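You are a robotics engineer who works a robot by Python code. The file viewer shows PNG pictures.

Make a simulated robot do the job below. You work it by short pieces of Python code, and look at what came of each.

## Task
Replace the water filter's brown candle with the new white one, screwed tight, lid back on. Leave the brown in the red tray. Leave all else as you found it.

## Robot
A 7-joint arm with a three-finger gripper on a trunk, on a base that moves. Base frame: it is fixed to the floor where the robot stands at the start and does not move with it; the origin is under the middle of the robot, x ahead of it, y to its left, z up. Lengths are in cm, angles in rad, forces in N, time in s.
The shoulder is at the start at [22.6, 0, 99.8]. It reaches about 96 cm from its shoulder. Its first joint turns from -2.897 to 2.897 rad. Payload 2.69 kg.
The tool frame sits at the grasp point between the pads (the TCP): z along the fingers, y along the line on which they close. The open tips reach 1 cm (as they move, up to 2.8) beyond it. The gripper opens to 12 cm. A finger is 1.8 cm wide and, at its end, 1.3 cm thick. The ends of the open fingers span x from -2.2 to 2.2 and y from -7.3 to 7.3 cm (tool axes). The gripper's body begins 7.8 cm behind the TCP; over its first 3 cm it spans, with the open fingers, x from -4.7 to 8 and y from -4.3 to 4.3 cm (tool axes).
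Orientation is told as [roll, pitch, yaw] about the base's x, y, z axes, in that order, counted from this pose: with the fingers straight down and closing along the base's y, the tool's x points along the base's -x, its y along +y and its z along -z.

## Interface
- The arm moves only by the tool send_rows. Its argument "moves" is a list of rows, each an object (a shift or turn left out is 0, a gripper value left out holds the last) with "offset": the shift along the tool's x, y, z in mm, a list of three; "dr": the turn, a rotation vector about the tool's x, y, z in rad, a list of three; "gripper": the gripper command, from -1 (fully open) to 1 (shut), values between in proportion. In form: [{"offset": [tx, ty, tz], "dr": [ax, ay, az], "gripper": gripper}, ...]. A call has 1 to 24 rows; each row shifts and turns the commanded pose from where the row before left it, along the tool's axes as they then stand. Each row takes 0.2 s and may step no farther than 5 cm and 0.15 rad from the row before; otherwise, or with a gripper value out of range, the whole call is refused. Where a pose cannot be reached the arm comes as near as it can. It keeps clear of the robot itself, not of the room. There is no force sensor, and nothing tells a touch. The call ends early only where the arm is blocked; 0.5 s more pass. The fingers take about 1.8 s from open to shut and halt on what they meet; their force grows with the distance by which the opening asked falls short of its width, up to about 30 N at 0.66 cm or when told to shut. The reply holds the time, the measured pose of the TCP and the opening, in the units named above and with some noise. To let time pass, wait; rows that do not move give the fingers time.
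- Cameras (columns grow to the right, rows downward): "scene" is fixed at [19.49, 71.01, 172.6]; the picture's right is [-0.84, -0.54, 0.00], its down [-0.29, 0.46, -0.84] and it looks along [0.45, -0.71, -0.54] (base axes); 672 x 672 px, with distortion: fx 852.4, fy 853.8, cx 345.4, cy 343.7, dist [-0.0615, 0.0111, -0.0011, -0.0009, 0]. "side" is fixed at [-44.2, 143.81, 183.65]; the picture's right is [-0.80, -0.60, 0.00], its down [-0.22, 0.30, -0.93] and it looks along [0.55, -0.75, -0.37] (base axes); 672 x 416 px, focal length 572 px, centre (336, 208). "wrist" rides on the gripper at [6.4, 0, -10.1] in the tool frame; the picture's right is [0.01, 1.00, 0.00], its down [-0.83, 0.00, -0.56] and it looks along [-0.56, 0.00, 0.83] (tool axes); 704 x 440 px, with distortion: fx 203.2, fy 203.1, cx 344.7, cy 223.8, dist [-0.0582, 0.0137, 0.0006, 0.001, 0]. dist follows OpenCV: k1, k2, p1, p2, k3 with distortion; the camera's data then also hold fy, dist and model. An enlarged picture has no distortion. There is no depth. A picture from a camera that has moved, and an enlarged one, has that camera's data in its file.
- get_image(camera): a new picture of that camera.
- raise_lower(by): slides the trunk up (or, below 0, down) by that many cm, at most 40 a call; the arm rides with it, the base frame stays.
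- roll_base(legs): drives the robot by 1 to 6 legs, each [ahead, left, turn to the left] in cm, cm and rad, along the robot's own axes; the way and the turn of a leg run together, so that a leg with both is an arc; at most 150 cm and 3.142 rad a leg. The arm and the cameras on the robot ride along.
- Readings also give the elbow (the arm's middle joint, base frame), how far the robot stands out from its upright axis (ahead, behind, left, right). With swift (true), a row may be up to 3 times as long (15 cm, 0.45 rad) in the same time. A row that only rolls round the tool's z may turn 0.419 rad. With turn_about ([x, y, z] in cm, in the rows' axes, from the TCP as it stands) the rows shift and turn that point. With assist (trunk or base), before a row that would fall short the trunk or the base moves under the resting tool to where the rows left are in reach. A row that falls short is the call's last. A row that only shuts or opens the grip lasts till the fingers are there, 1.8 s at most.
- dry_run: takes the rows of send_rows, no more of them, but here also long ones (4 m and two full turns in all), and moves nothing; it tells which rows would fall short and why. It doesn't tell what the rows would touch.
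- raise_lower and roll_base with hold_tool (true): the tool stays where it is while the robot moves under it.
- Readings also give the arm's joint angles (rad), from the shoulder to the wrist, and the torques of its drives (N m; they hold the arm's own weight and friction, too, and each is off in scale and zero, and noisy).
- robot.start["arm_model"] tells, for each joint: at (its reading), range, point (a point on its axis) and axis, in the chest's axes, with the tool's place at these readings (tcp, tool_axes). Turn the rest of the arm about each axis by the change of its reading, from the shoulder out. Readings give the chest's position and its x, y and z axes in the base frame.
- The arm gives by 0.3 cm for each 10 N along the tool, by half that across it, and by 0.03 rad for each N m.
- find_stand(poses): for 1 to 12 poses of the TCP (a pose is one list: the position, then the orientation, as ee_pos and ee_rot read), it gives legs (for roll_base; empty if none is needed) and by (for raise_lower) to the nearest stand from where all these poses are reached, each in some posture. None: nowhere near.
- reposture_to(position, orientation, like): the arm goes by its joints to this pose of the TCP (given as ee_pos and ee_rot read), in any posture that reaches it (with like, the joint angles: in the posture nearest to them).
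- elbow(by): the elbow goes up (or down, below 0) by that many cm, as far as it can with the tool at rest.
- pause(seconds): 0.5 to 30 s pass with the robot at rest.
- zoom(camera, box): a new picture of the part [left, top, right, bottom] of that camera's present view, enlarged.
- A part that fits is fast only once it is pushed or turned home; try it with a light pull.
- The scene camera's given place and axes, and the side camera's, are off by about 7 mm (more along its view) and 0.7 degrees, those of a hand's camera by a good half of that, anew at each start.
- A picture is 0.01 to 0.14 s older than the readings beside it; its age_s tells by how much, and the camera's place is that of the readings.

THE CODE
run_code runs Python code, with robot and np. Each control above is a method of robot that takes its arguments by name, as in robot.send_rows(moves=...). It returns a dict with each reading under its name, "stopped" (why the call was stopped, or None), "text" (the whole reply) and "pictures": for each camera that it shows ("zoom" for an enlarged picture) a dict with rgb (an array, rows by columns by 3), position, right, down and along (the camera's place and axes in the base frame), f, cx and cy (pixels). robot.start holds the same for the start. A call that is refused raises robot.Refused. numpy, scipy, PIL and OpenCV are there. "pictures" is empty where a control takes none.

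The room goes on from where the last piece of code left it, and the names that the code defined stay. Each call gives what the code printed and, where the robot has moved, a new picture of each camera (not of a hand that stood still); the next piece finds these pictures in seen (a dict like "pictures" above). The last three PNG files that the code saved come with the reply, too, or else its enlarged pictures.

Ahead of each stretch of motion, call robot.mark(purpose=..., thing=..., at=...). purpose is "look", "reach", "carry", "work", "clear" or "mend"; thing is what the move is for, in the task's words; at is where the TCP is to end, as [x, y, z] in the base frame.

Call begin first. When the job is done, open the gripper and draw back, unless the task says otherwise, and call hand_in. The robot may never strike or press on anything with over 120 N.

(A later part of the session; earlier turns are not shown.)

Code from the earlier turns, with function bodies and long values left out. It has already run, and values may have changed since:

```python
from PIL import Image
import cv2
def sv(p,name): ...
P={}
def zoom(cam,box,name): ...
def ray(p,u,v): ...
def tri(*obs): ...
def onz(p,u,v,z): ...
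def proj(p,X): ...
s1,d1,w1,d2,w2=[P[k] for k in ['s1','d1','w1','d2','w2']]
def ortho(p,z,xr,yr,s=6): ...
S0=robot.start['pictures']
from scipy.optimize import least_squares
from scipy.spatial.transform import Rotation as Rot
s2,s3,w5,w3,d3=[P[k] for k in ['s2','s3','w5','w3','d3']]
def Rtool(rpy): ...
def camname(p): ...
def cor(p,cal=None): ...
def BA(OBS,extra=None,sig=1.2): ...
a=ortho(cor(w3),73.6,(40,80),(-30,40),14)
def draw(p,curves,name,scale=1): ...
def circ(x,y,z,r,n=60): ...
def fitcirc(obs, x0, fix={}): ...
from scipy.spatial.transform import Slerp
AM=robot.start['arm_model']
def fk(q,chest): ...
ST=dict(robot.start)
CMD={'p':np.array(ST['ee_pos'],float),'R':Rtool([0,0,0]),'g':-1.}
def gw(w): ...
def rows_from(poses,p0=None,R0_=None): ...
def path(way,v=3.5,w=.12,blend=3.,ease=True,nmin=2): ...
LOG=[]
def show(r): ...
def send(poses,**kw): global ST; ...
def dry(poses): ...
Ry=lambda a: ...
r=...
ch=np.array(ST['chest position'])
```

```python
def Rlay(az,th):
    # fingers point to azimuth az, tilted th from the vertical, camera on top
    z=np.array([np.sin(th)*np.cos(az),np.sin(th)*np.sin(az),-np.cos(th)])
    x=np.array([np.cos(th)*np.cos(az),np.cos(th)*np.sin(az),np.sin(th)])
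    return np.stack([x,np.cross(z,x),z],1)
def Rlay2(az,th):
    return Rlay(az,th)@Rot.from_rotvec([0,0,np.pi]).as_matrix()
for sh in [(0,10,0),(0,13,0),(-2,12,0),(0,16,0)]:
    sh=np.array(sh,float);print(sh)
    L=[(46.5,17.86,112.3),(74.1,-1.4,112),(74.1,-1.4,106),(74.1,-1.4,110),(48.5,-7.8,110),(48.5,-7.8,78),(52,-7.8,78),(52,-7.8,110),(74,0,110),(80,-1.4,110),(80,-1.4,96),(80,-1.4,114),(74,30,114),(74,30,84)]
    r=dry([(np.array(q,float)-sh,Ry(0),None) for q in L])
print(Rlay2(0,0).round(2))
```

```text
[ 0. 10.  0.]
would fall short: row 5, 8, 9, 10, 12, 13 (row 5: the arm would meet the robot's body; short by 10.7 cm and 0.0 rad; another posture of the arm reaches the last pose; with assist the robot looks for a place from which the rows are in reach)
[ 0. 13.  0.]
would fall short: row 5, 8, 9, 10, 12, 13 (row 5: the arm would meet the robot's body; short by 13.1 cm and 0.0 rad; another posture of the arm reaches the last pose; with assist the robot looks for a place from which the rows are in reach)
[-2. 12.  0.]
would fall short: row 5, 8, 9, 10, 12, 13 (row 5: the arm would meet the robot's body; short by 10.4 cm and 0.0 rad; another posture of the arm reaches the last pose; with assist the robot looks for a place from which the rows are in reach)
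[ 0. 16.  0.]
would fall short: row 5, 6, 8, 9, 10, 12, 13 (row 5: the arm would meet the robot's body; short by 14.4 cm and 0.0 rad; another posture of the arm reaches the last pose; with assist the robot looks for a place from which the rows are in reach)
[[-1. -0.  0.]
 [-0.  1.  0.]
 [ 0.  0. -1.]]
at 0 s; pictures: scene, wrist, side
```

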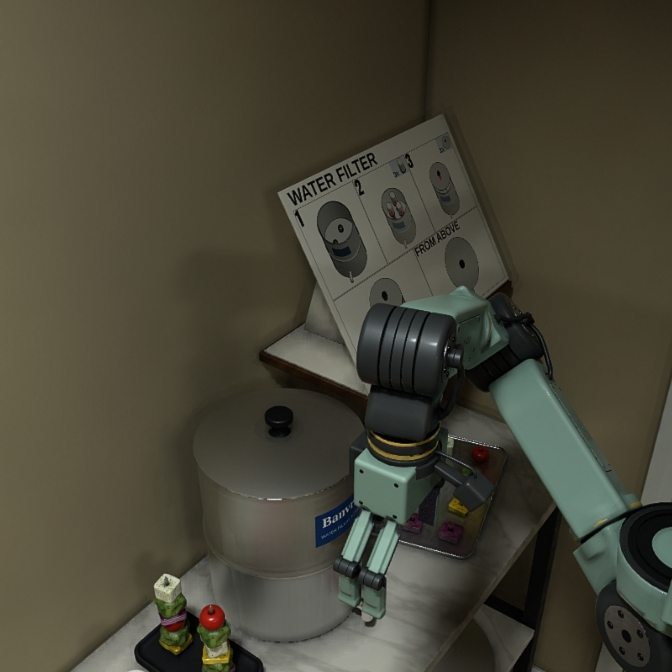

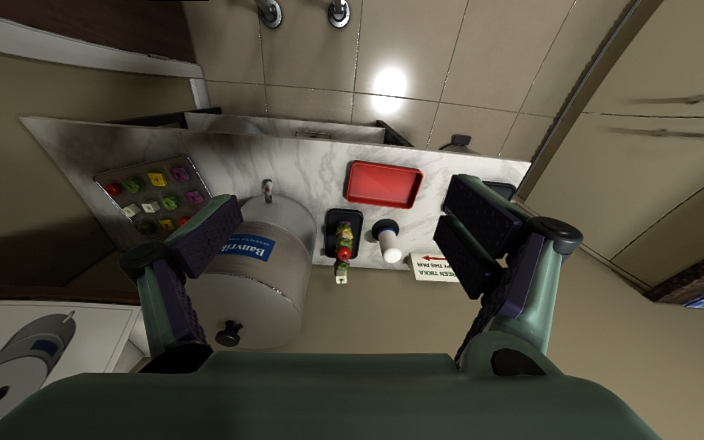

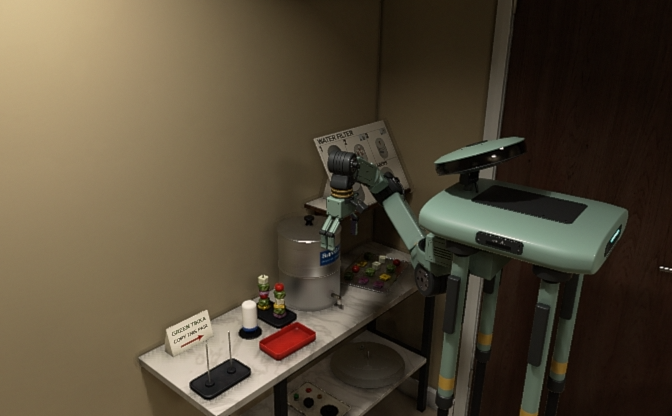

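```python
def dry(poses,quiet=False):
    r=robot.dry_run(moves=rows_from(poses));print(r['text'][:230]);return r
print('trunk lowered for parking')
for dz in (10,14,18):
    L=[(74.1,-1.4,112),(74.1,-1.4,106),(74.1,-1.4,110),(48.5,-7.8,110),(48.5,-7.8,78+dz),(52,-7.8,78+dz),(52,-7.8,110),(74,0,110),(80,-1.4,110),(80,-1.4,96),(80,-1.4,114),(74,30,114),(74,30,84)]
    print(dz,end=' ');r=dry([(np.array(q,float),Ry(0),None) for q in L])
for sh,py in [((-4,0,0),-7.8),((-6,0,3.5),-7.8),((-3,-8,0),6.8),((0,-12,0),6.8),((-4,-4,3.5),6.8)]:
    sh=np.array(sh,float);print(sh,py,end=' ')
    L=[(46.5,17.86,112.3),(74.1,-1.4,112),(74.1,-1.4,106),(74.1,-1.4,110),(48.5,py,110),(48.5,py,78),(52,py,78),(52,py,110),(74,0,110),(80,-1.4,110),(80,-1.4,96),(80,-1.4,114),(74,30,114),(74,30,84)]
    r=dry([(np.array(q,float)-sh,Ry(0),None) for q in L])
```

```text
trunk lowered for parking
10 would fall short: row 11, 12 (row 11: joint 2, 6 at its end (1 is at the shoulder); short by 0.7 cm and 0.0 rad; another posture of the arm reaches the last pose; with assist the robot looks for a place from which the rows are in 
14 would fall short: row 11, 12 (row 11: joint 2, 6 at its end (1 is at the shoulder); short by 0.7 cm and 0.0 rad; another posture of the arm reaches the last pose; with assist the robot looks for a place from which the rows are in 
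18 would fall short: row 11, 12 (row 11: joint 2, 6 at its end (1 is at the shoulder); short by 0.7 cm and 0.0 rad; another posture of the arm reaches the last pose; with assist the robot looks for a place from which the rows are in 
[-4.  0.  0.] -7.8 would fall short: row 12, 13 (row 12: joint 2, 6 at its end (1 is at the shoulder); short by 1.1 cm and 0.017 rad; another posture of the arm reaches the last pose; with assist the robot looks for a place from which the rows are i
[-6.   0.   3.5] -7.8 would fall short: row 13 (row 13: joint 6 at its end (1 is at the shoulder); short by 2.6 cm and 0.0 rad; another posture of the arm reaches the last pose; with assist the robot looks for a place from which the rows are in reach)
[-3. -8.  0.] 6.8 would fall short: row 12, 13, 14 (row 12: joint 2, 6 at its end (1 is at the shoulder); short by 1.2 cm and 0.0 rad; another posture of the arm reaches the last pose; with assist the robot looks for a place from which the rows are
[  0. -12.   0.] 6.8 would fall short: row 12, 13, 14 (row 12: joint 2, 6 at its end (1 is at the shoulder); short by 0.8 cm and 0.0 rad; another posture of the arm reaches the last pose; with assist the robot looks for a place from which the rows are
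[-4.  -4.   3.5] 6.8 would fall short: row 13 (row 13: joint 6 at its end (1 is at the shoulder); short by 2.9 cm and 0.0 rad; another posture of the arm reaches the last pose; with assist the robot looks for a place from which the rows are in reach)
at 0 s; pictures: scene, wrist, side
```

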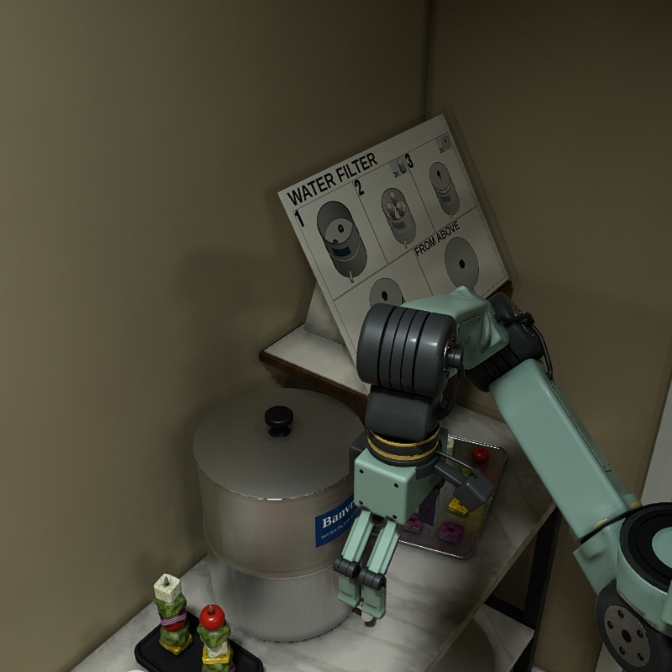

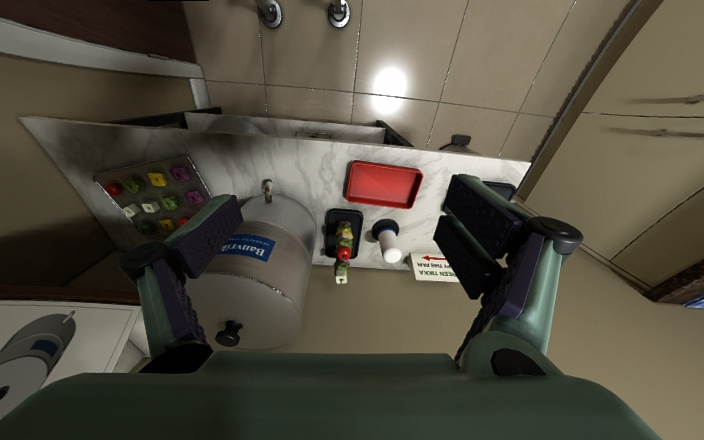

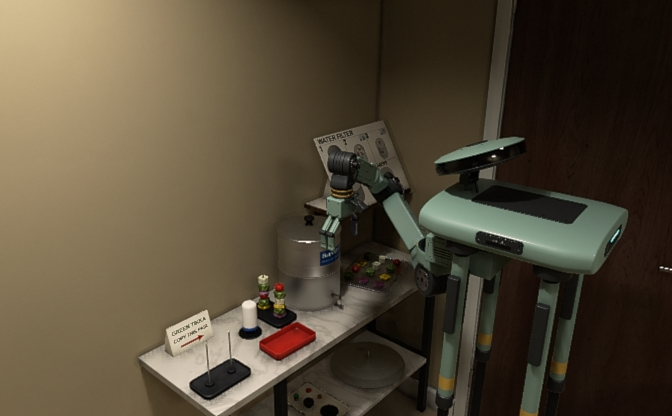

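```python
for sh in [(-4.5,0,3.5),(-6,0,3.5)]:
  for az in (70,85):
    sh=np.array(sh,float);print(sh,az,end=' ')
    a=np.radians(az);yw=a-np.pi
    L=[((46.5,17.86,112.3),Ry(0)),((74.1,-1.4,112),Ry(0)),((74.1,-1.4,106),Ry(0)),((48.5,-7.8,110),Ry(0)),((48.5,-7.8,78),Ry(0)),((52,-7.8,78),Ry(0)),((52,-7.8,110),Ry(0)),((74,0,110),Ry(0)),((80,-1.4,96),Ry(0)),((80,-1.4,114),Ry(0)),
       ((62,14,113),Rlay(a,.2)),((59,23,92),Rlay(a,.9)),((59,24,79),Rlay(a,1.27)),((58,20,88),Rlay(a,1.0)),((74,30,94),Ry(0)),((74,30,84),Ry(0)),((74,30,100),Ry(0)),((74,12,113),Ry(0))]
    r=dry([(np.array(q,float)-sh,Q,None) for q,Q in L])
```

```text
[-4.5  0.   3.5] 70 every row is in reach
[-4.5  0.   3.5] 85 every row is in reach
[-6.   0.   3.5] 70 every row is in reach
[-6.   0.   3.5] 85 every row is in reach
at 0 s; pictures: scene, wrist, side
```

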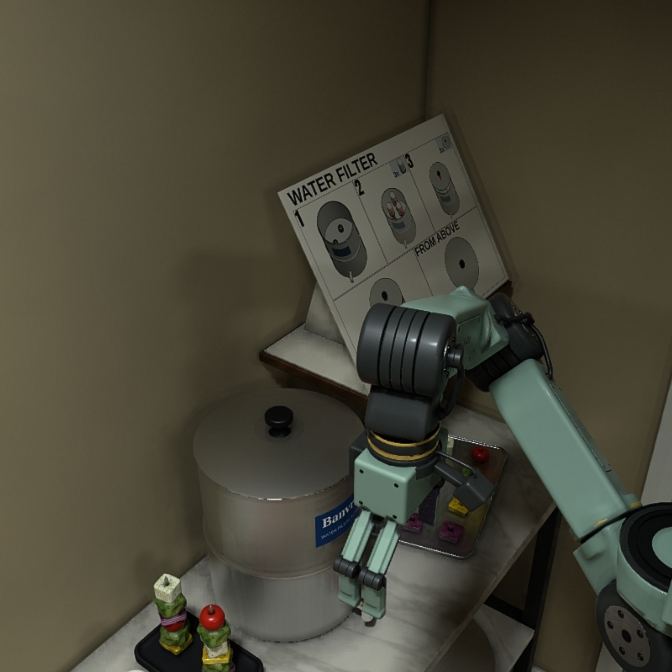

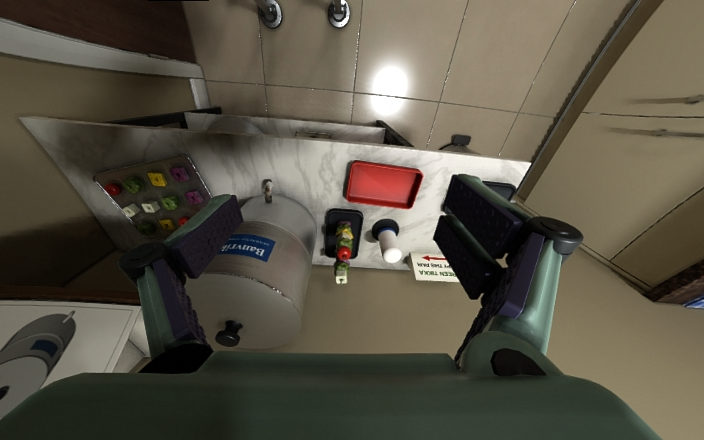

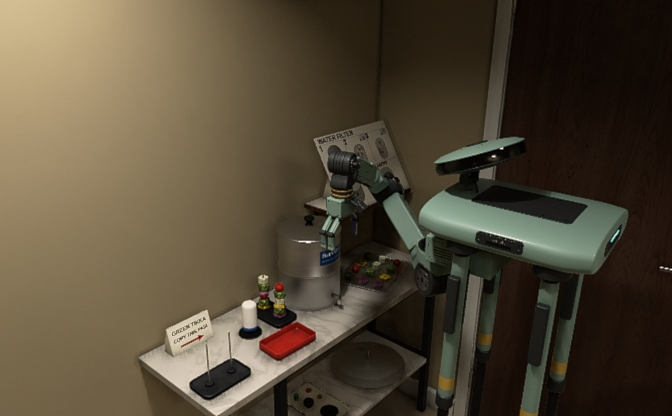

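```python
def zq(cam,box):
    return robot.zoom(camera=cam,box=[int(b) for b in box])['pictures']['zoom']
def tiles(cam,x0,x1,y0,y1,w=200,h=125):
    out=[]
    for y in range(y0,y1,h-15):
        for x in range(x0,x1,w-20):
            out.append(zq(cam,[x,y,min(x+w,704),min(y+h,440)]))
    return out
V={}
V[0]=tiles('wrist',90,470,110,350)
robot.mark(purpose='reach',thing="the water filter's lid",at=[74.1,-1.4,106])
r=robot.roll_base(legs=[[-5,0,0]],hold_tool=True);show(r);print(r['robot x, y, heading'])
r=robot.raise_lower(by=3.5,hold_tool=True);show(r)
CMD['p']=np.array(r['ee_pos'],float);CMD['R']=Rtool(r['ee_rot'])
r=send(path([((58,7,112.3),Ry(0),gw(10.5))]))
V[1]=tiles('wrist',150,560,60,350)
```

```text
{'t': 1.7, 'stopped': None, 'ee_pos': [46.56, 17.67, 112.24], 'ee_rot': [-0.001, 0.002, 0.0], 'width': 11.98, 'joint angles': [0.553, 2.051, -0.881, 1.831, -0.859, 2.011, -1.524], 'joint torques': [-0.04, 12.95, 7.66, -4.81, 0.14, -0.22, 0.02], 'elbow': [45.24, -13.8, 118.23], 'chest position': [7.66, -0.14, 99.75]}
[-5.37, 0.11, 0.0]
{'t': 3.0, 'stopped': None, 'ee_pos': [46.51, 17.66, 112.27], 'ee_rot': [-0.001, 0.001, 0.0], 'width': 11.98, 'joint angles': [0.571, 2.0, -0.915, 1.92, -0.892, 1.96, -1.506], 'joint torques': [-0.09, 12.85, 7.83, -5.63, 0.04, -0.08, 0.0], 'elbow': [46.17, -14.9, 120.33], 'chest position': [7.62, -0.11, 103.1]}
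{'t': 4.8, 'stopped': None, 'ee_pos': [57.99, 7.13, 112.17], 'ee_rot': [0.001, 0.006, 0.001], 'width': 10.47, 'joint angles': [0.78, 1.955, -1.009, 1.717, -1.051, 2.021, -1.972], 'joint torques': [0.37, 14.85, 8.56, -3.71, -0.02, -0.11, 0.05], 'elbow': [42.72, -20.87, 118.61], 'chest position': [7.7, 0.07, 103.42]}
err [-0.01  0.13 -0.13] [0.001 0.006 0.001]
at 5 s; pictures: scene, wrist, side, 061_zoom.png, 062_zoom.png, 063_zoom.png
```

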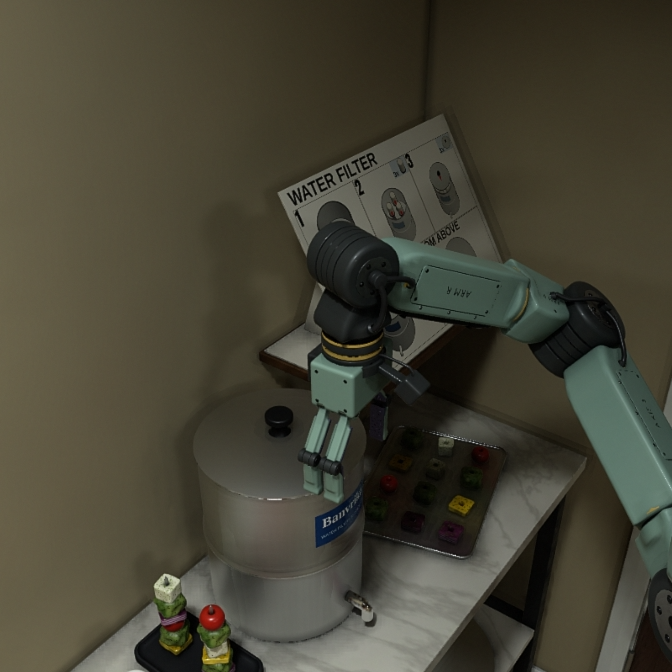

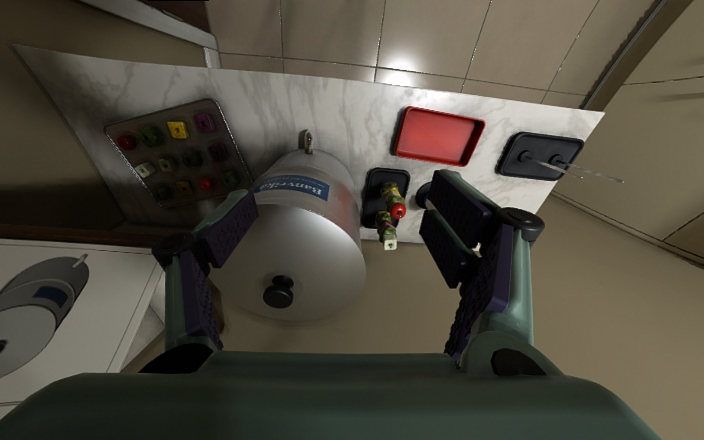

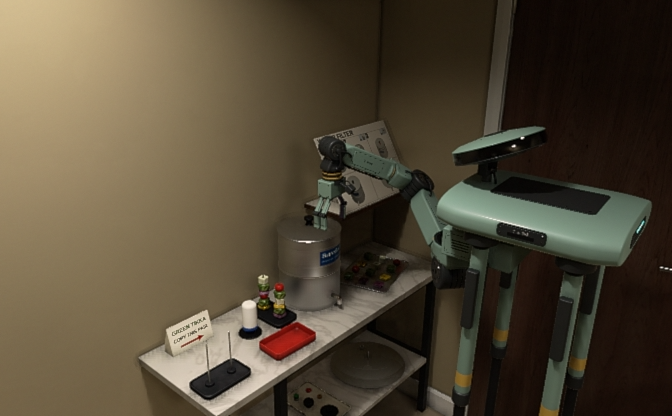

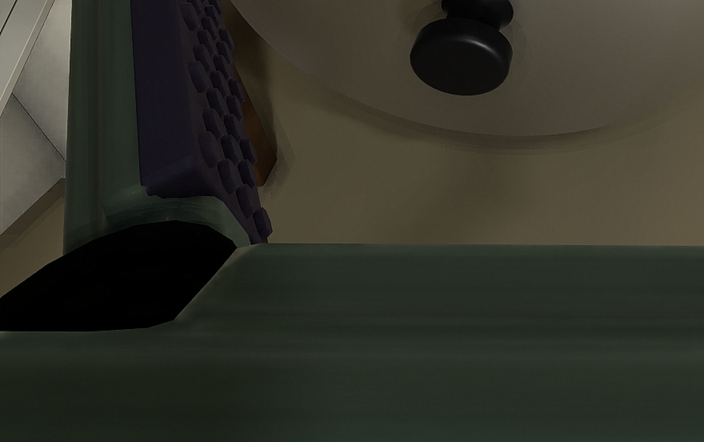

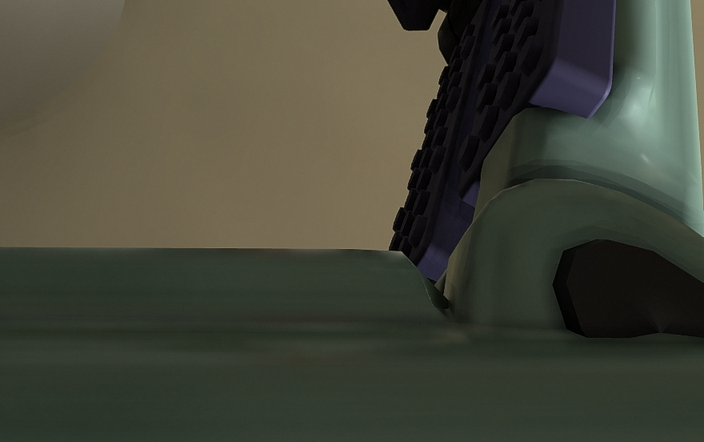

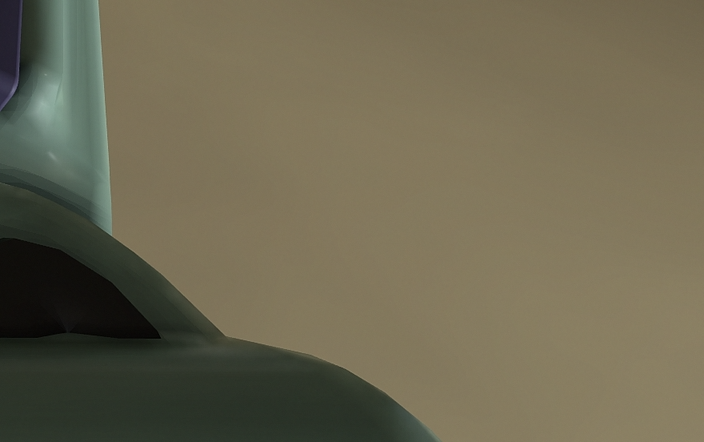

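```python
def mosaic(tl,z,xr,yr,s):
    xs=xr[1]-np.arange(int((xr[1]-xr[0])*s))/s; ys=yr[1]-np.arange(int((yr[1]-yr[0])*s))/s
    Y,X=np.meshgrid(ys,xs); pts=np.stack([X.ravel(),Y.ravel(),np.full(X.size,z)],1)
    out=np.zeros(X.shape+(3,),np.uint8);best=np.full(X.shape,0.)
    for p in tl:
        q=cor(p);uv=proj(q,pts).astype(np.float32);H,W=p['rgb'].shape[:2]
        u=uv[:,0].reshape(X.shape);v=uv[:,1].reshape(X.shape)
        m=np.minimum(np.minimum(u,W-1-u),np.minimum(v,H-1-v))
        m[((pts-q['position'])@q['along']).reshape(X.shape)<0]=-1
        im=cv2.remap(p['rgb'],u,v,cv2.INTER_LINEAR);k=m>best;out[k]=im[k];best[k]=m[k]
    return out
def grid(im,xr,yr,s,st=5):
    im=np.ascontiguousarray(im.copy())
    for x in range(int(np.ceil(xr[0]/st))*st,int(xr[1])+1,st):
        r=int(round((xr[1]-x)*s))
        for y in range(int(np.ceil(yr[0]/st))*st,int(yr[1])+1,st):
            c=int(round((yr[1]-y)*s)); cv2.drawMarker(im,(c,r),(0,255,255),cv2.MARKER_CROSS,7,1)
            cv2.putText(im,str(y),(c+2,12),0,0.4,(255,255,0),1)
        cv2.putText(im,str(x),(2,r-2),0,0.4,(255,255,0),1)
    return im
xr,yr,s=(44,72),(-30,42),15
A=mosaic(V[0],73.6,xr,yr,s);B=mosaic(V[1],73.6,xr,yr,s)
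Image.fromarray(np.vstack([grid(A,xr,yr,s),grid(B,xr,yr,s)])).save('o.png')
def hp(im):
    g=cv2.cvtColor(im,cv2.COLOR_RGB2GRAY).astype(np.float32);g=np.log(g+5);return cv2.GaussianBlur(g,(0,0),1.5)-cv2.GaussianBlur(g,(0,0),8)
a,b=hp(A),hp(B)
for x,y in [(54,14),(54,8),(53,2),(53,-5),(53,-12),(60,12),(60,7),(59,-8),(59,-13)]:
    r=int((xr[1]-x)*s);c=int((yr[1]-y)*s);h=35
    m=cv2.matchTemplate(b[r-h-15:r+h+15,c-h-15:c+h+15],a[r-h:r+h,c-h:c+h],cv2.TM_CCOEFF_NORMED);_,mx,_,loc=cv2.minMaxLoc(m)
    print(x,y,round(mx,2),'dx',round(-(loc[1]-15)/s,2),'dy',round(-(loc[0]-15)/s,2))
print(V[0][0]['position'],V[1][0]['position'],[t['position'] for t in V[1][:4]])
zoom('wrist',[245,265,315,320],'w8');zoom('wrist',[280,120,340,165],'w9')
Image.fromarray(np.vstack([P['w8']['rgb'],P['w9']['rgb']])).save('b.png')
Image.fromarray(np.vstack([grid(A,xr,yr,s),grid(B,xr,yr,s)])).save('o.png')
```

```text
54 14 0.9 dx 0.07 dy 0.0
54 8 0.77 dx -0.07 dy 0.0
53 2 0.84 dx -0.07 dy 0.0
53 -5 0.85 dx 0.0 dy 0.0
53 -12 0.82 dx -0.07 dy 0.0
60 12 0.99 dx 0.0 dy 0.0
60 7 0.75 dx 0.0 dy 0.0
59 -8 0.82 dx -0.07 dy 0.0
59 -13 0.85 dx -0.13 dy 0.0
[ 39.97  17.66 122.46] [ 51.67   6.98 122.41] [array([ 51.67,   6.98, 122.41]), array([ 51.67,   6.98, 122.41]), array([ 51.67,   6.98, 122.41]), array([ 51.67,   6.98, 122.41])]
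at 5 s; pictures: w9.png, b.png, o.png
```

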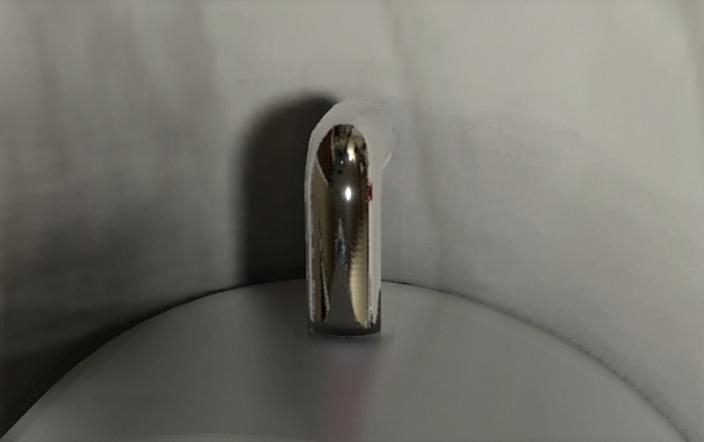

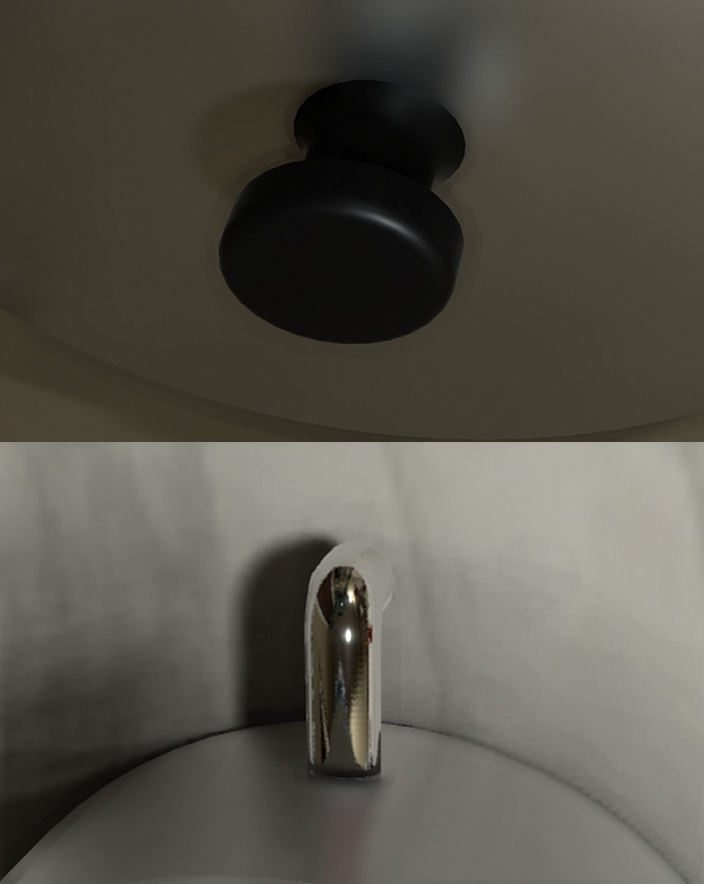

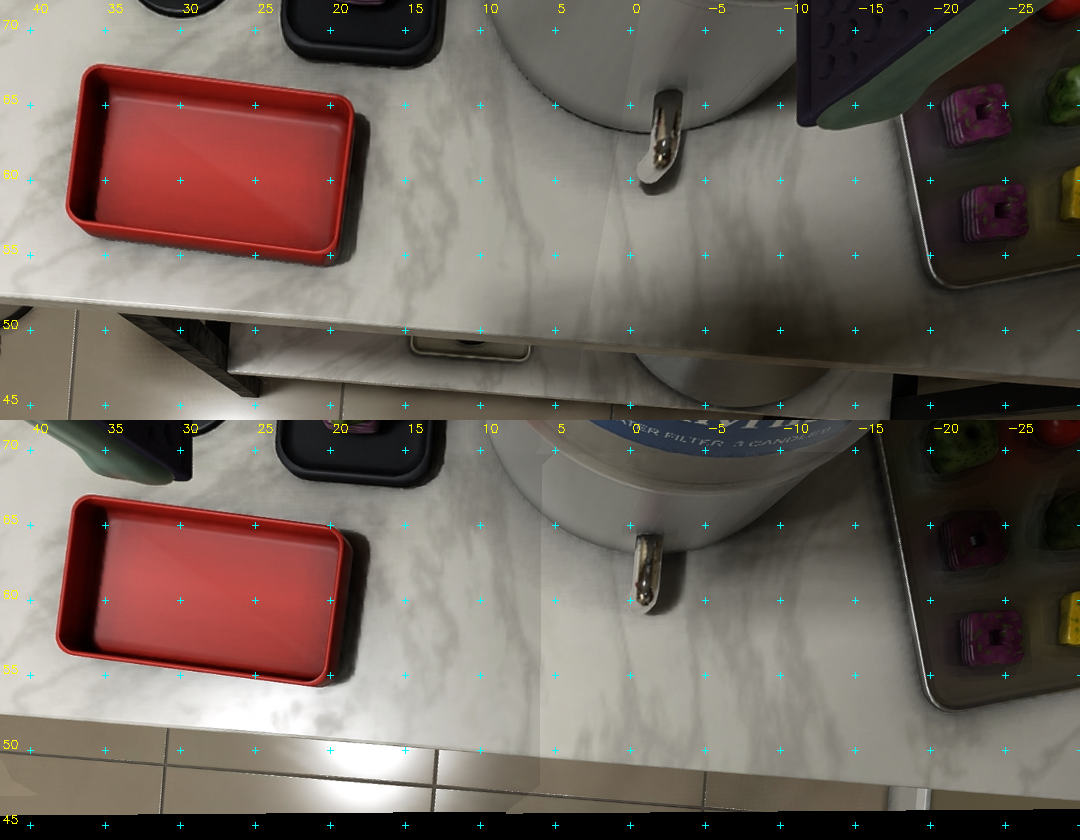

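```python
def camA(p):
    A=np.stack([p['right'],p['down'],p['along']],1);u,_,vt=np.linalg.svd(A);return u@vt
acc=[]
for i in range(12):
    r=robot.get_image(camera='wrist')
    if i==0: print(r.keys(),r['text'][:300])
    p=r['pictures']['wrist']
    if 'ee_pos' in r:
        R=Rtool(r['ee_rot']);acc.append(np.r_[R.T@(p['position']-r['ee_pos']),Rot.from_matrix(R.T@camA(p)).as_rotvec(),r['ee_pos'],p['position']])
if acc: print(np.array(acc).round(3))
zoom('wrist',[195,170,285,280],'f1');zoom('wrist',[405,160,505,295],'f2')
```

```text
dict_keys(['stopped', 'text', 'taken', 'pictures']) taken
at 5 s; pictures: f1.png, f2.png
```

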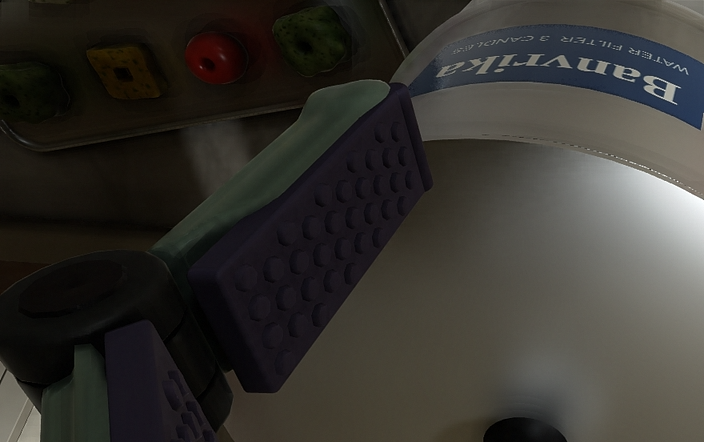

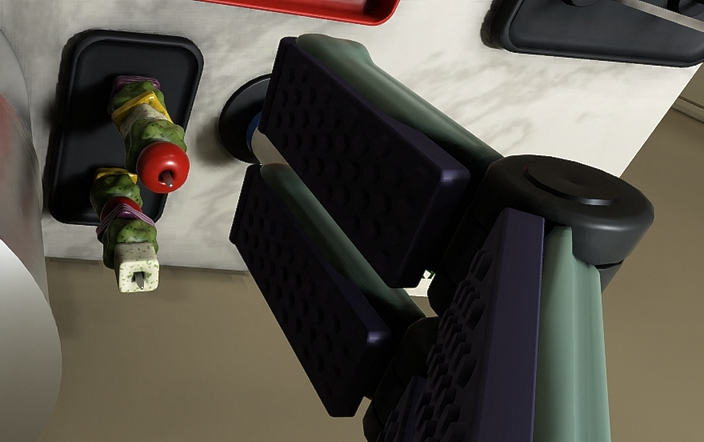

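```python
p0=S0['wrist'];Rt=Rtool(robot.start['ee_rot'])
M=[]
for rr,pp in [(robot.start,S0['wrist']),(LOG[-1],LOG[-1]['pictures']['wrist'])]:
    t,Rf,_=fk(rr['joint angles'],np.array(rr['chest position']))
    for R,t in [(Rtool(rr['ee_rot']),np.array(rr['ee_pos'])),(Rf,t)]:
        M.append(np.r_[R.T@(pp['position']-t),Rot.from_matrix(R.T@camA(pp)).as_rotvec()])
M=np.array(M);print(M.round(4))
MT=np.array([6.4,0,-10.13]);MR=Rot.from_rotvec(M[:,3:].mean(0)).as_matrix();print(MR.round(4))
def toolpose(p):
    R=camA(p)@MR.T;return p['position']-R@MT,R
def intool(p,c=True):
    t,R=toolpose(p);q=dict(cor(p) if c else p)
    q['position']=R.T@(q['position']-t)
    for k in ('right','down','along'): q[k]=R.T@q[k]
    return q
def ony(p,u,v,y):
    o,d=ray(p,u,v);return (o+d*(y-o[1])/d[1]).round(2)
for c in (False,True):
    print(c,[ony(intool(P['f1'],c),u,v,-5.235) for u,v in [(408,87),(433,188),(216,275),(279,392)]])
    print(c,[ony(intool(P['f2'],c),u,v,5.235) for u,v in [(280,40),(259,129),(248,167),(229,241),(445,177),(392,287),(332,416)]])
    print(c,'open',[ony(intool(w1,c),u,v,-6) for u,v in [(331,58),(347,111)]],[ony(intool(w2,c),u,v,6) for u,v in [(549,98),(521,197),(512,211),(494,274)]])
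print(toolpose(P['f1'])[0])
w8=P['w8']
print(tri((cor(w8),338,275),(cor(w1),307,367),(cor(s2),163,560)))
```

```text
Traceback (most recent call last):
  File "code17", line 4, in <module>
    for rr,pp in [(robot.start,S0['wrist']),(LOG[-1],LOG[-1]['pictures']['wrist'])]:
                                                     ~~~~~~~~~~~~~~~~~~~^^^^^^^^^
KeyError: 'wrist'
at 5 s; pictures: none, as the robot has not moved
```

```python
M=[]
for rr,pp in [(robot.start,S0['wrist']),(LOG[-1],P['f1'])]:
    t,Rf,_=fk(rr['joint angles'],np.array(rr['chest position']))
    for R,t in [(Rtool(rr['ee_rot']),np.array(rr['ee_pos'])),(Rf,t)]:
        M.append(np.r_[R.T@(pp['position']-t),Rot.from_matrix(R.T@camA(pp)).as_rotvec()])
M=np.array(M);print(M.round(4))
MT=np.array([6.4,0,-10.13]);MR=Rot.from_rotvec(M[:,3:].mean(0)).as_matrix();print(MR.round(4))
def toolpose(p):
    R=camA(p)@MR.T;return p['position']-R@MT,R
def intool(p,c=True):
    t,R=toolpose(p);q=dict(cor(p) if c else p)
    q['position']=R.T@(q['position']-t)
    for k in ('right','down','along'): q[k]=R.T@q[k]
    return q
def ony(p,u,v,y):
    o,d=ray(p,u,v);return (o+d*(y-o[1])/d[1]).round(2).tolist()
for c in (False,True):
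    print(c,[ony(intool(P['f1'],c),u,v,-5.235) for u,v in [(408,87),(433,188),(216,275),(279,392)]])
    print(c,[ony(intool(P['f2'],c),u,v,5.235) for u,v in [(280,40),(259,129),(248,167),(229,241),(445,177),(392,287),(332,416)]])
    print(c,'open',[ony(intool(w1,c),u,v,-6) for u,v in [(331,58),(347,111)]],[ony(intool(w2,c),u,v,6) for u,v in [(549,98),(521,197),(512,211),(494,274)]])
print(toolpose(P['f1'])[0])
w8=P['w8']
print(tri((cor(w8),338,275),(cor(w1),307,367),(cor(s2),163,560)))
```

```text
[[  6.5401  -0.2101 -10.1133  -0.4665  -0.4586   1.5156]
 [  6.4078  -0.0182 -10.1841  -0.4652  -0.458    1.5157]
 [  6.3815  -0.1335 -10.202   -0.4642  -0.4621   1.5164]
 [  6.4989  -0.191  -10.0735  -0.4637  -0.4618   1.5175]]
[[ 0.0052 -0.8305 -0.557 ]
 [ 1.      0.0034  0.0042]
 [-0.0016 -0.557   0.8305]]
False [[1.53, -5.24, 0.49], [-0.16, -5.24, 0.42], [1.73, -5.24, -4.2], [0.07, -5.24, -4.13]]
False [[2.49, 5.24, 1.26], [0.73, 5.24, 1.17], [-0.16, 5.24, 1.22], [-2.03, 5.24, 1.2], [2.61, 5.24, -3.79], [0.91, 5.24, -3.75], [-1.69, 5.24, -3.74]]
False open [[1.49, -6.0, -0.02], [-0.12, -6.0, -0.09]] [[2.52, 6.0, 0.54], [0.29, 6.0, 0.41], [-0.19, 6.0, 0.59], [-1.97, 6.0, 0.51]]
True [[1.18, -5.24, 1.11], [-0.55, -5.24, 1.04], [1.38, -5.24, -3.68], [-0.32, -5.24, -3.6]]
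True [[2.35, 5.24, 1.42], [0.64, 5.24, 1.32], [-0.22, 5.24, 1.36], [-2.05, 5.24, 1.33], [2.49, 5.24, -3.53], [0.83, 5.24, -3.5], [-1.7, 5.24, -3.5]]
True open [[1.15, -6.0, 0.55], [-0.5, -6.0, 0.49]] [[2.38, 6.0, 0.74], [0.2, 6.0, 0.6], [-0.27, 6.0, 0.78], [-2.01, 6.0, 0.69]]
[ 58.01743923   6.97589674 112.2469838 ]
(array([ 74.11,  -1.31, 105.95]), [0.16, 0.14, 0.06])
at 5 s; pictures: none, as the robot has not moved
```

```python
kx,ky=74.11,-1.33
cs=[circ(kx,ky,105.6,1.9),circ(kx,ky,104.7,1.9),circ(kx,ky,103.0,1.5),circ(kx,ky,101.7,11.65,300)]
zoom('scene',[255,395,305,445],'s5');zoom('side',[296,205,322,232],'d7');zoom('wrist',[200,190,380,335],'w10')
a=draw(w8,cs,None);b=draw(P['w10'],cs,None)
Image.fromarray(np.vstack([a,b])).save('a.png')
Image.fromarray(np.vstack([draw(P['s5'],cs,None)[100:600],draw(P['d7'],cs,None)])).save('b.png')
zoom('scene',[185,380,385,580],'s6');draw(P['s6'],cs,'c.png')
```

```text
at 5 s; pictures: b.png, s6.png, c.png
```

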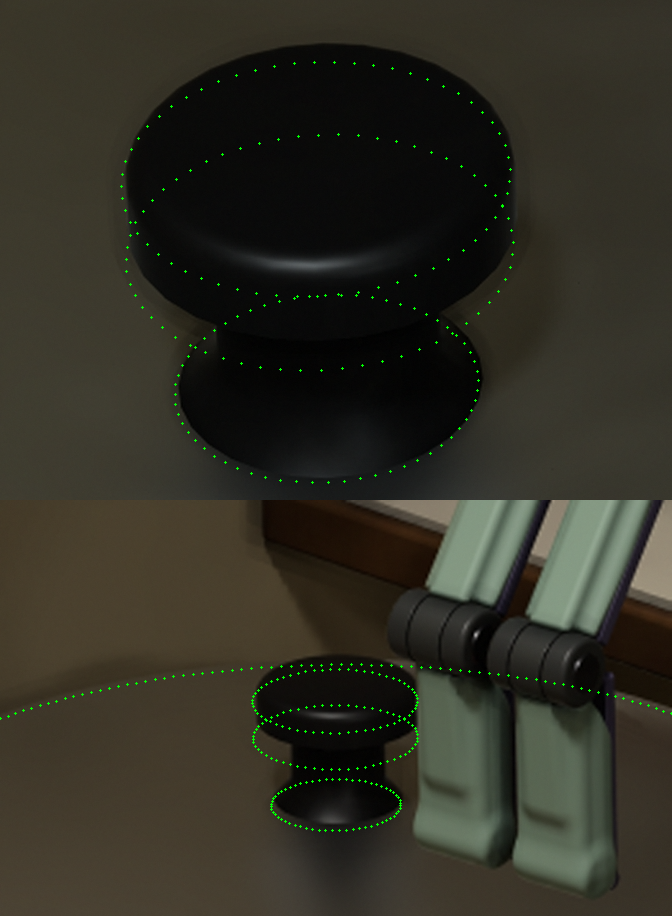

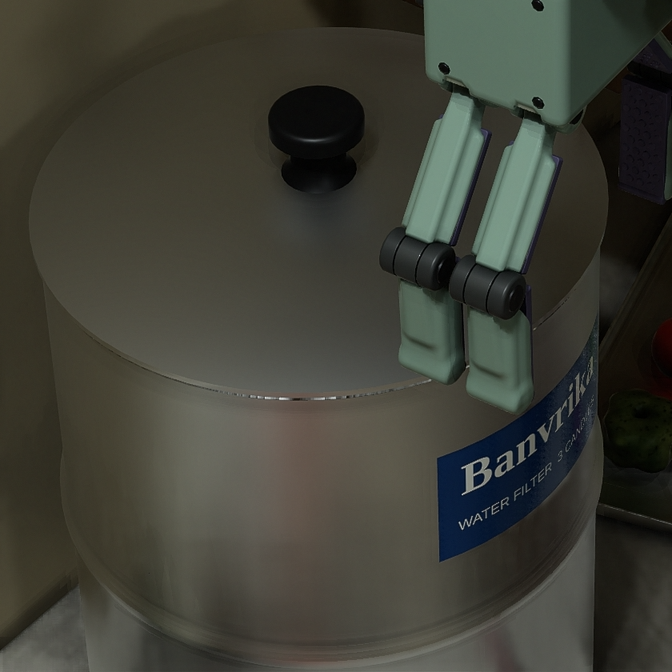

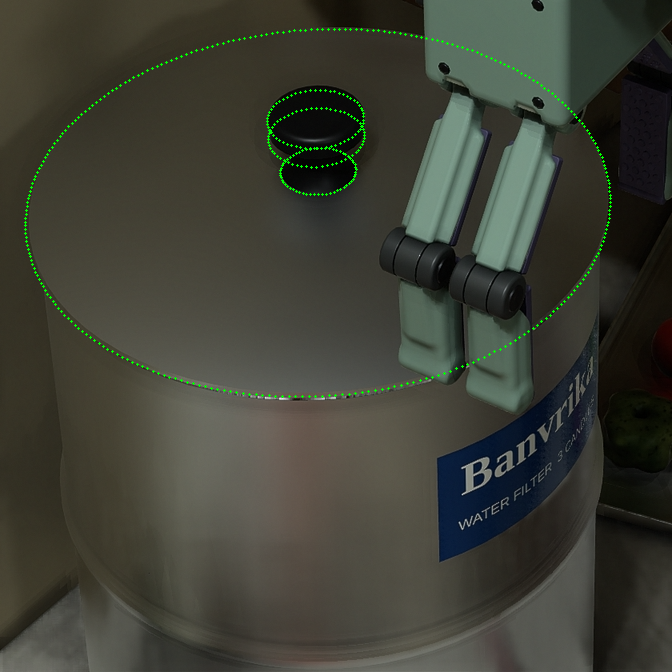

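```python
robot.mark(purpose='reach',thing="the water filter's lid",at=[74.1,-1.33,106.4])
r=send(path([((73.6,-1.33,111),Ry(0),gw(6.6)),((74.1,-1.33,106.4),Ry(0),gw(6.4))],v=3,blend=3))
z=zoom('wrist',[255,150,435,300],'w11');print(toolpose(z)[0])
cs=[circ(kx,ky,105.8,1.88),circ(kx,ky,105.1,1.88),circ(kx,ky,103.05,1.5)]
draw(z,cs,'a.png');zoom('side',[290,195,335,240],'d8')
```

```text
{'t': 7.2, 'stopped': None, 'ee_pos': [74.13, -1.27, 106.31], 'ee_rot': [0.003, 0.0, 0.004], 'width': 6.54, 'joint angles': [0.689, 1.894, -1.262, 1.255, -1.337, 1.95, -2.482], 'joint torques': [0.16, 20.0, 9.27, -1.5, 0.08, -0.17, 0.08], 'elbow': [45.74, -18.57, 115.76], 'chest position': [7.68, 0.07, 103.38]}
err [ 0.03  0.06 -0.09] [0.003 0.    0.004]
[ 73.97540823  -1.23690426 106.46723955]
at 7 s; pictures: scene, wrist, side, w11.png, a.png, d8.png
```

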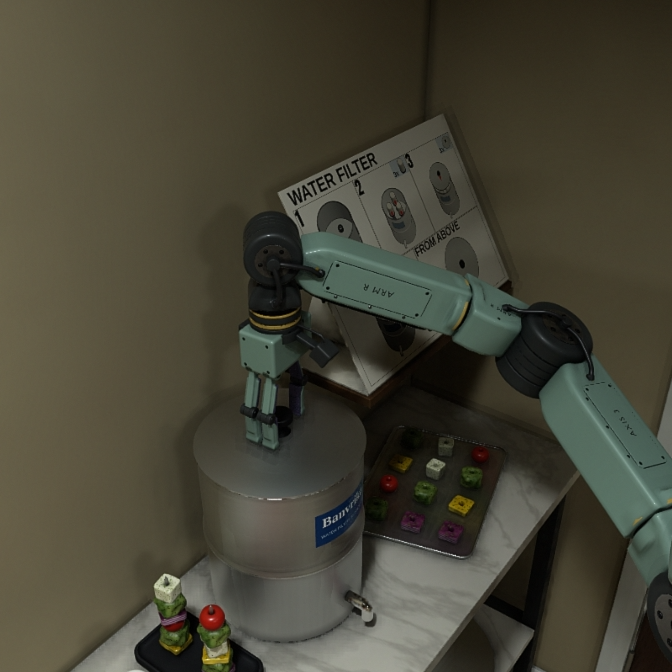

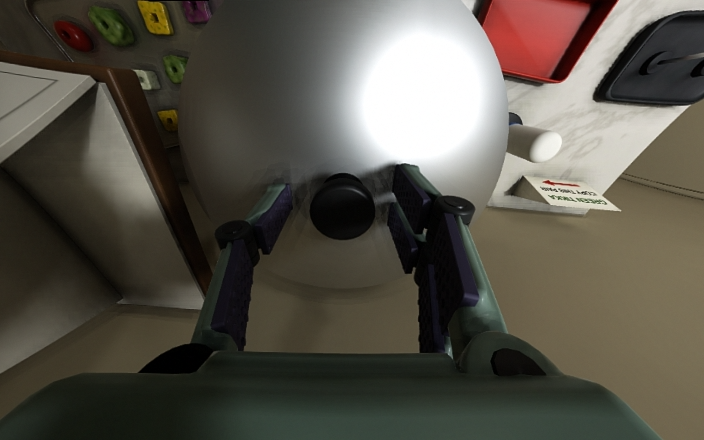

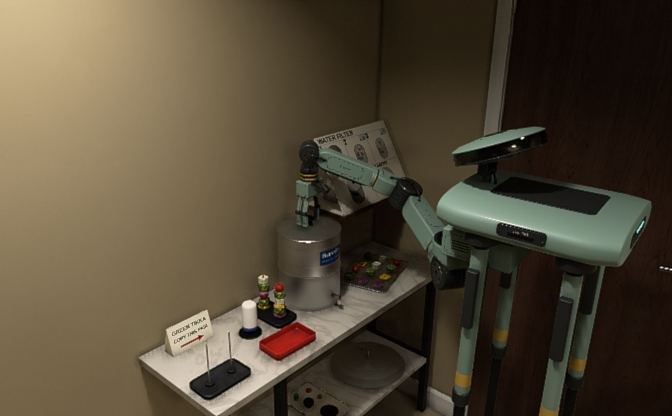

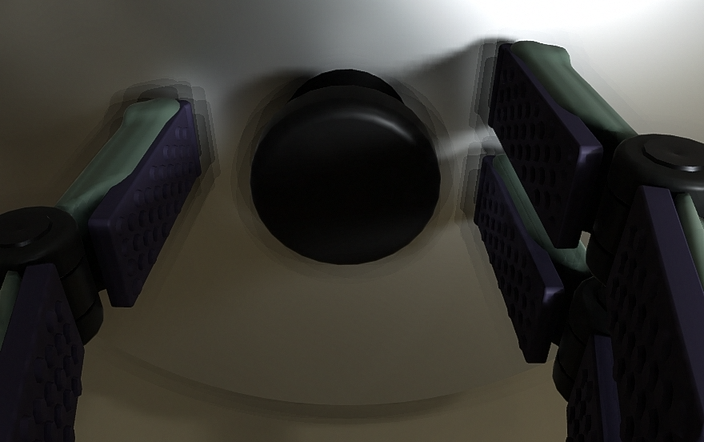

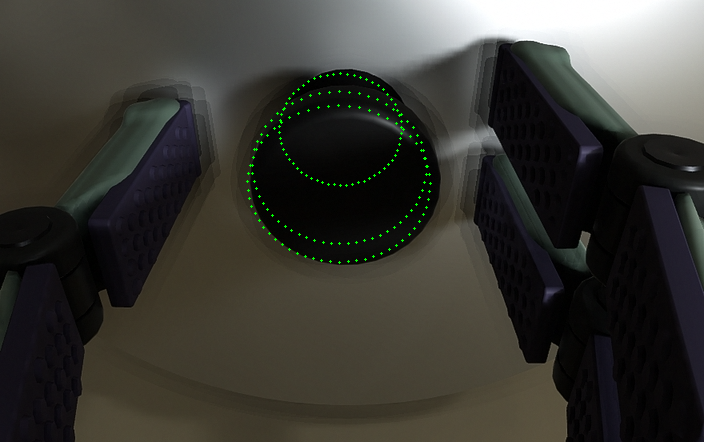

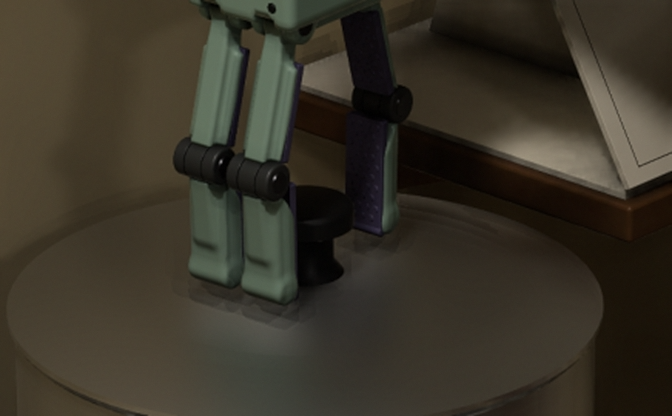

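```python
zoom('wrist',[60,40,260,330],'w12');zoom('scene',[250,330,400,430],'s7');zoom('side',[298,190,358,230],'d9')
```

```text
at 7 s; pictures: w12.png, s7.png, d9.png
```

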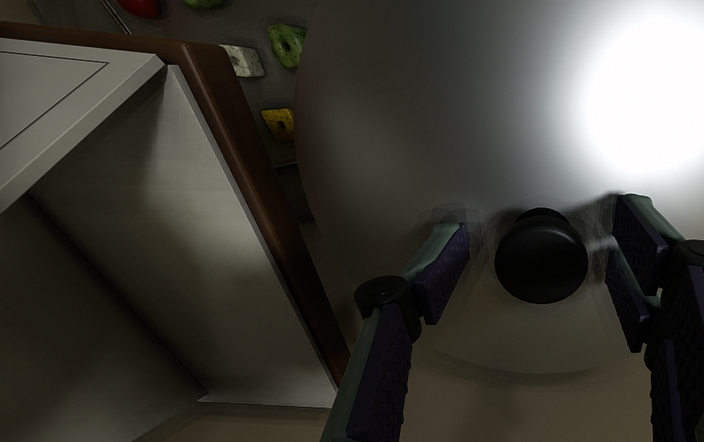

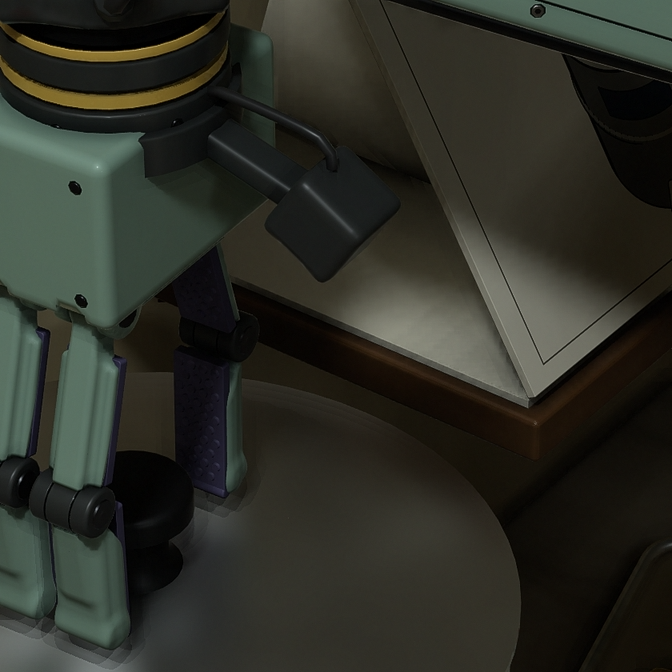

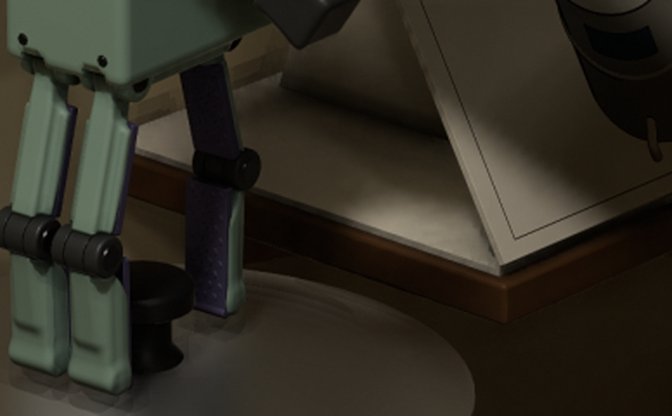

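```python
w12,s7,d9=[cor(P[k]) for k in ['w12','s7','d9']]
print('card inner corner',tri((w12,108,63),(s7,543,363),(d9,515,239)))
print('card BL',tri((w12,156,55),(s7,535,398),(d9,503,266)))
print('shelf top corner',tri((w12,185,42),(s7,539,424),(d9,507,287)))
print('shelf bottom corner',tri((w12,221,45),(s7,537,459),(d9,506,322)))
print('stand back corner',tri((w12,199,402),(cor(s2),268,207),(d9,281,88)))
for z in (102,103.5):print(z,[onz(w12,u,v,z).tolist() for u,v in [(221,45),(260,135),(300,230),(349,353)]])
print('lid edge',[onz(w12,u,v,101.7).tolist() for u,v in [(296,110),(300,60),(305,190)]])
print(onz(cor(s2),82,303,103.8),onz(cor(s2),82,338,101.8))
```

```text
card inner corner (array([ 67.41, -14.14, 105.19]), [0.15, 0.06, 0.1])
card BL (array([ 67.17, -13.21, 104.53]), [0.18, 0.05, 0.13])
shelf top corner (array([ 66.76, -12.79, 103.93]), [0.09, 0.04, 0.06])
shelf bottom corner (array([ 66.75, -12.74, 102.63]), [0.13, 0.07, 0.07])
stand back corner (array([ 84.22, -22.28, 104.9 ]), [0.51, 0.11, 0.44])
102 [[66.63, -13.44, 102.0], [69.72, -13.61, 102.0], [74.23, -13.92, 102.0], [83.61, -14.77, 102.0]]
103.5 [[66.75, -12.14, 103.5], [69.51, -12.3, 103.5], [73.55, -12.57, 103.5], [81.94, -13.33, 103.5]]
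lid edge [[68.77, -11.81, 101.7], [67.04, -10.85, 101.7], [72.21, -12.96, 101.7]]
[ 87.18 -14.58 103.8 ] [ 87.72 -15.14 101.8 ]
at 7 s; pictures: none, as the robot has not moved
```

```python
robot.mark(purpose='reach',thing="the water filter's lid",at=[74.1,-1.3,106.4])
r=send([(CMD['p']+[0,.05,0],CMD['R'],1.)]+[(CMD['p']+[0,.05,0],CMD['R'],1.)]*4)
zoom('wrist',[255,150,435,300],'w13')
if 3.2<r['width']<4.2:
    robot.mark(purpose='carry',thing="the water filter's lid",at=[74.1,-1.15,110.4])
    r=send(path([((74.1,-1.15,110.4),None,None)],v=1.2))
    zoom('side',[270,200,350,260],'d10');zoom('scene',[185,360,385,560],'s8')
```

```text
{'t': 9.2, 'stopped': None, 'ee_pos': [74.12, -1.23, 106.34], 'ee_rot': [0.004, -0.002, 0.006], 'width': 3.7, 'joint angles': [0.689, 1.894, -1.262, 1.257, -1.337, 1.95, -2.484], 'joint torques': [0.14, 19.93, 9.09, -2.35, -0.07, -0.1, 0.09], 'elbow': [45.74, -18.57, 115.76], 'chest position': [7.68, 0.07, 103.38]}
err [ 0.02  0.05 -0.06] [ 0.004 -0.002  0.006]
{'t': 10.7, 'stopped': None, 'ee_pos': [74.11, -1.1, 110.4], 'ee_rot': [0.004, 0.0, 0.004], 'width': 3.7, 'joint angles': [0.649, 1.955, -1.244, 1.154, -1.319, 2.004, -2.52], 'joint torques': [-0.52, 21.63, 8.76, -2.62, 0.07, -0.03, -0.01], 'elbow': [45.79, -17.21, 118.15], 'chest position': [7.7, 0.07, 103.37]}
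err [0.01 0.05 0.  ] [0.004 0.    0.004]
at 11 s; pictures: scene, wrist, side, w13.png, d10.png, s8.png
```

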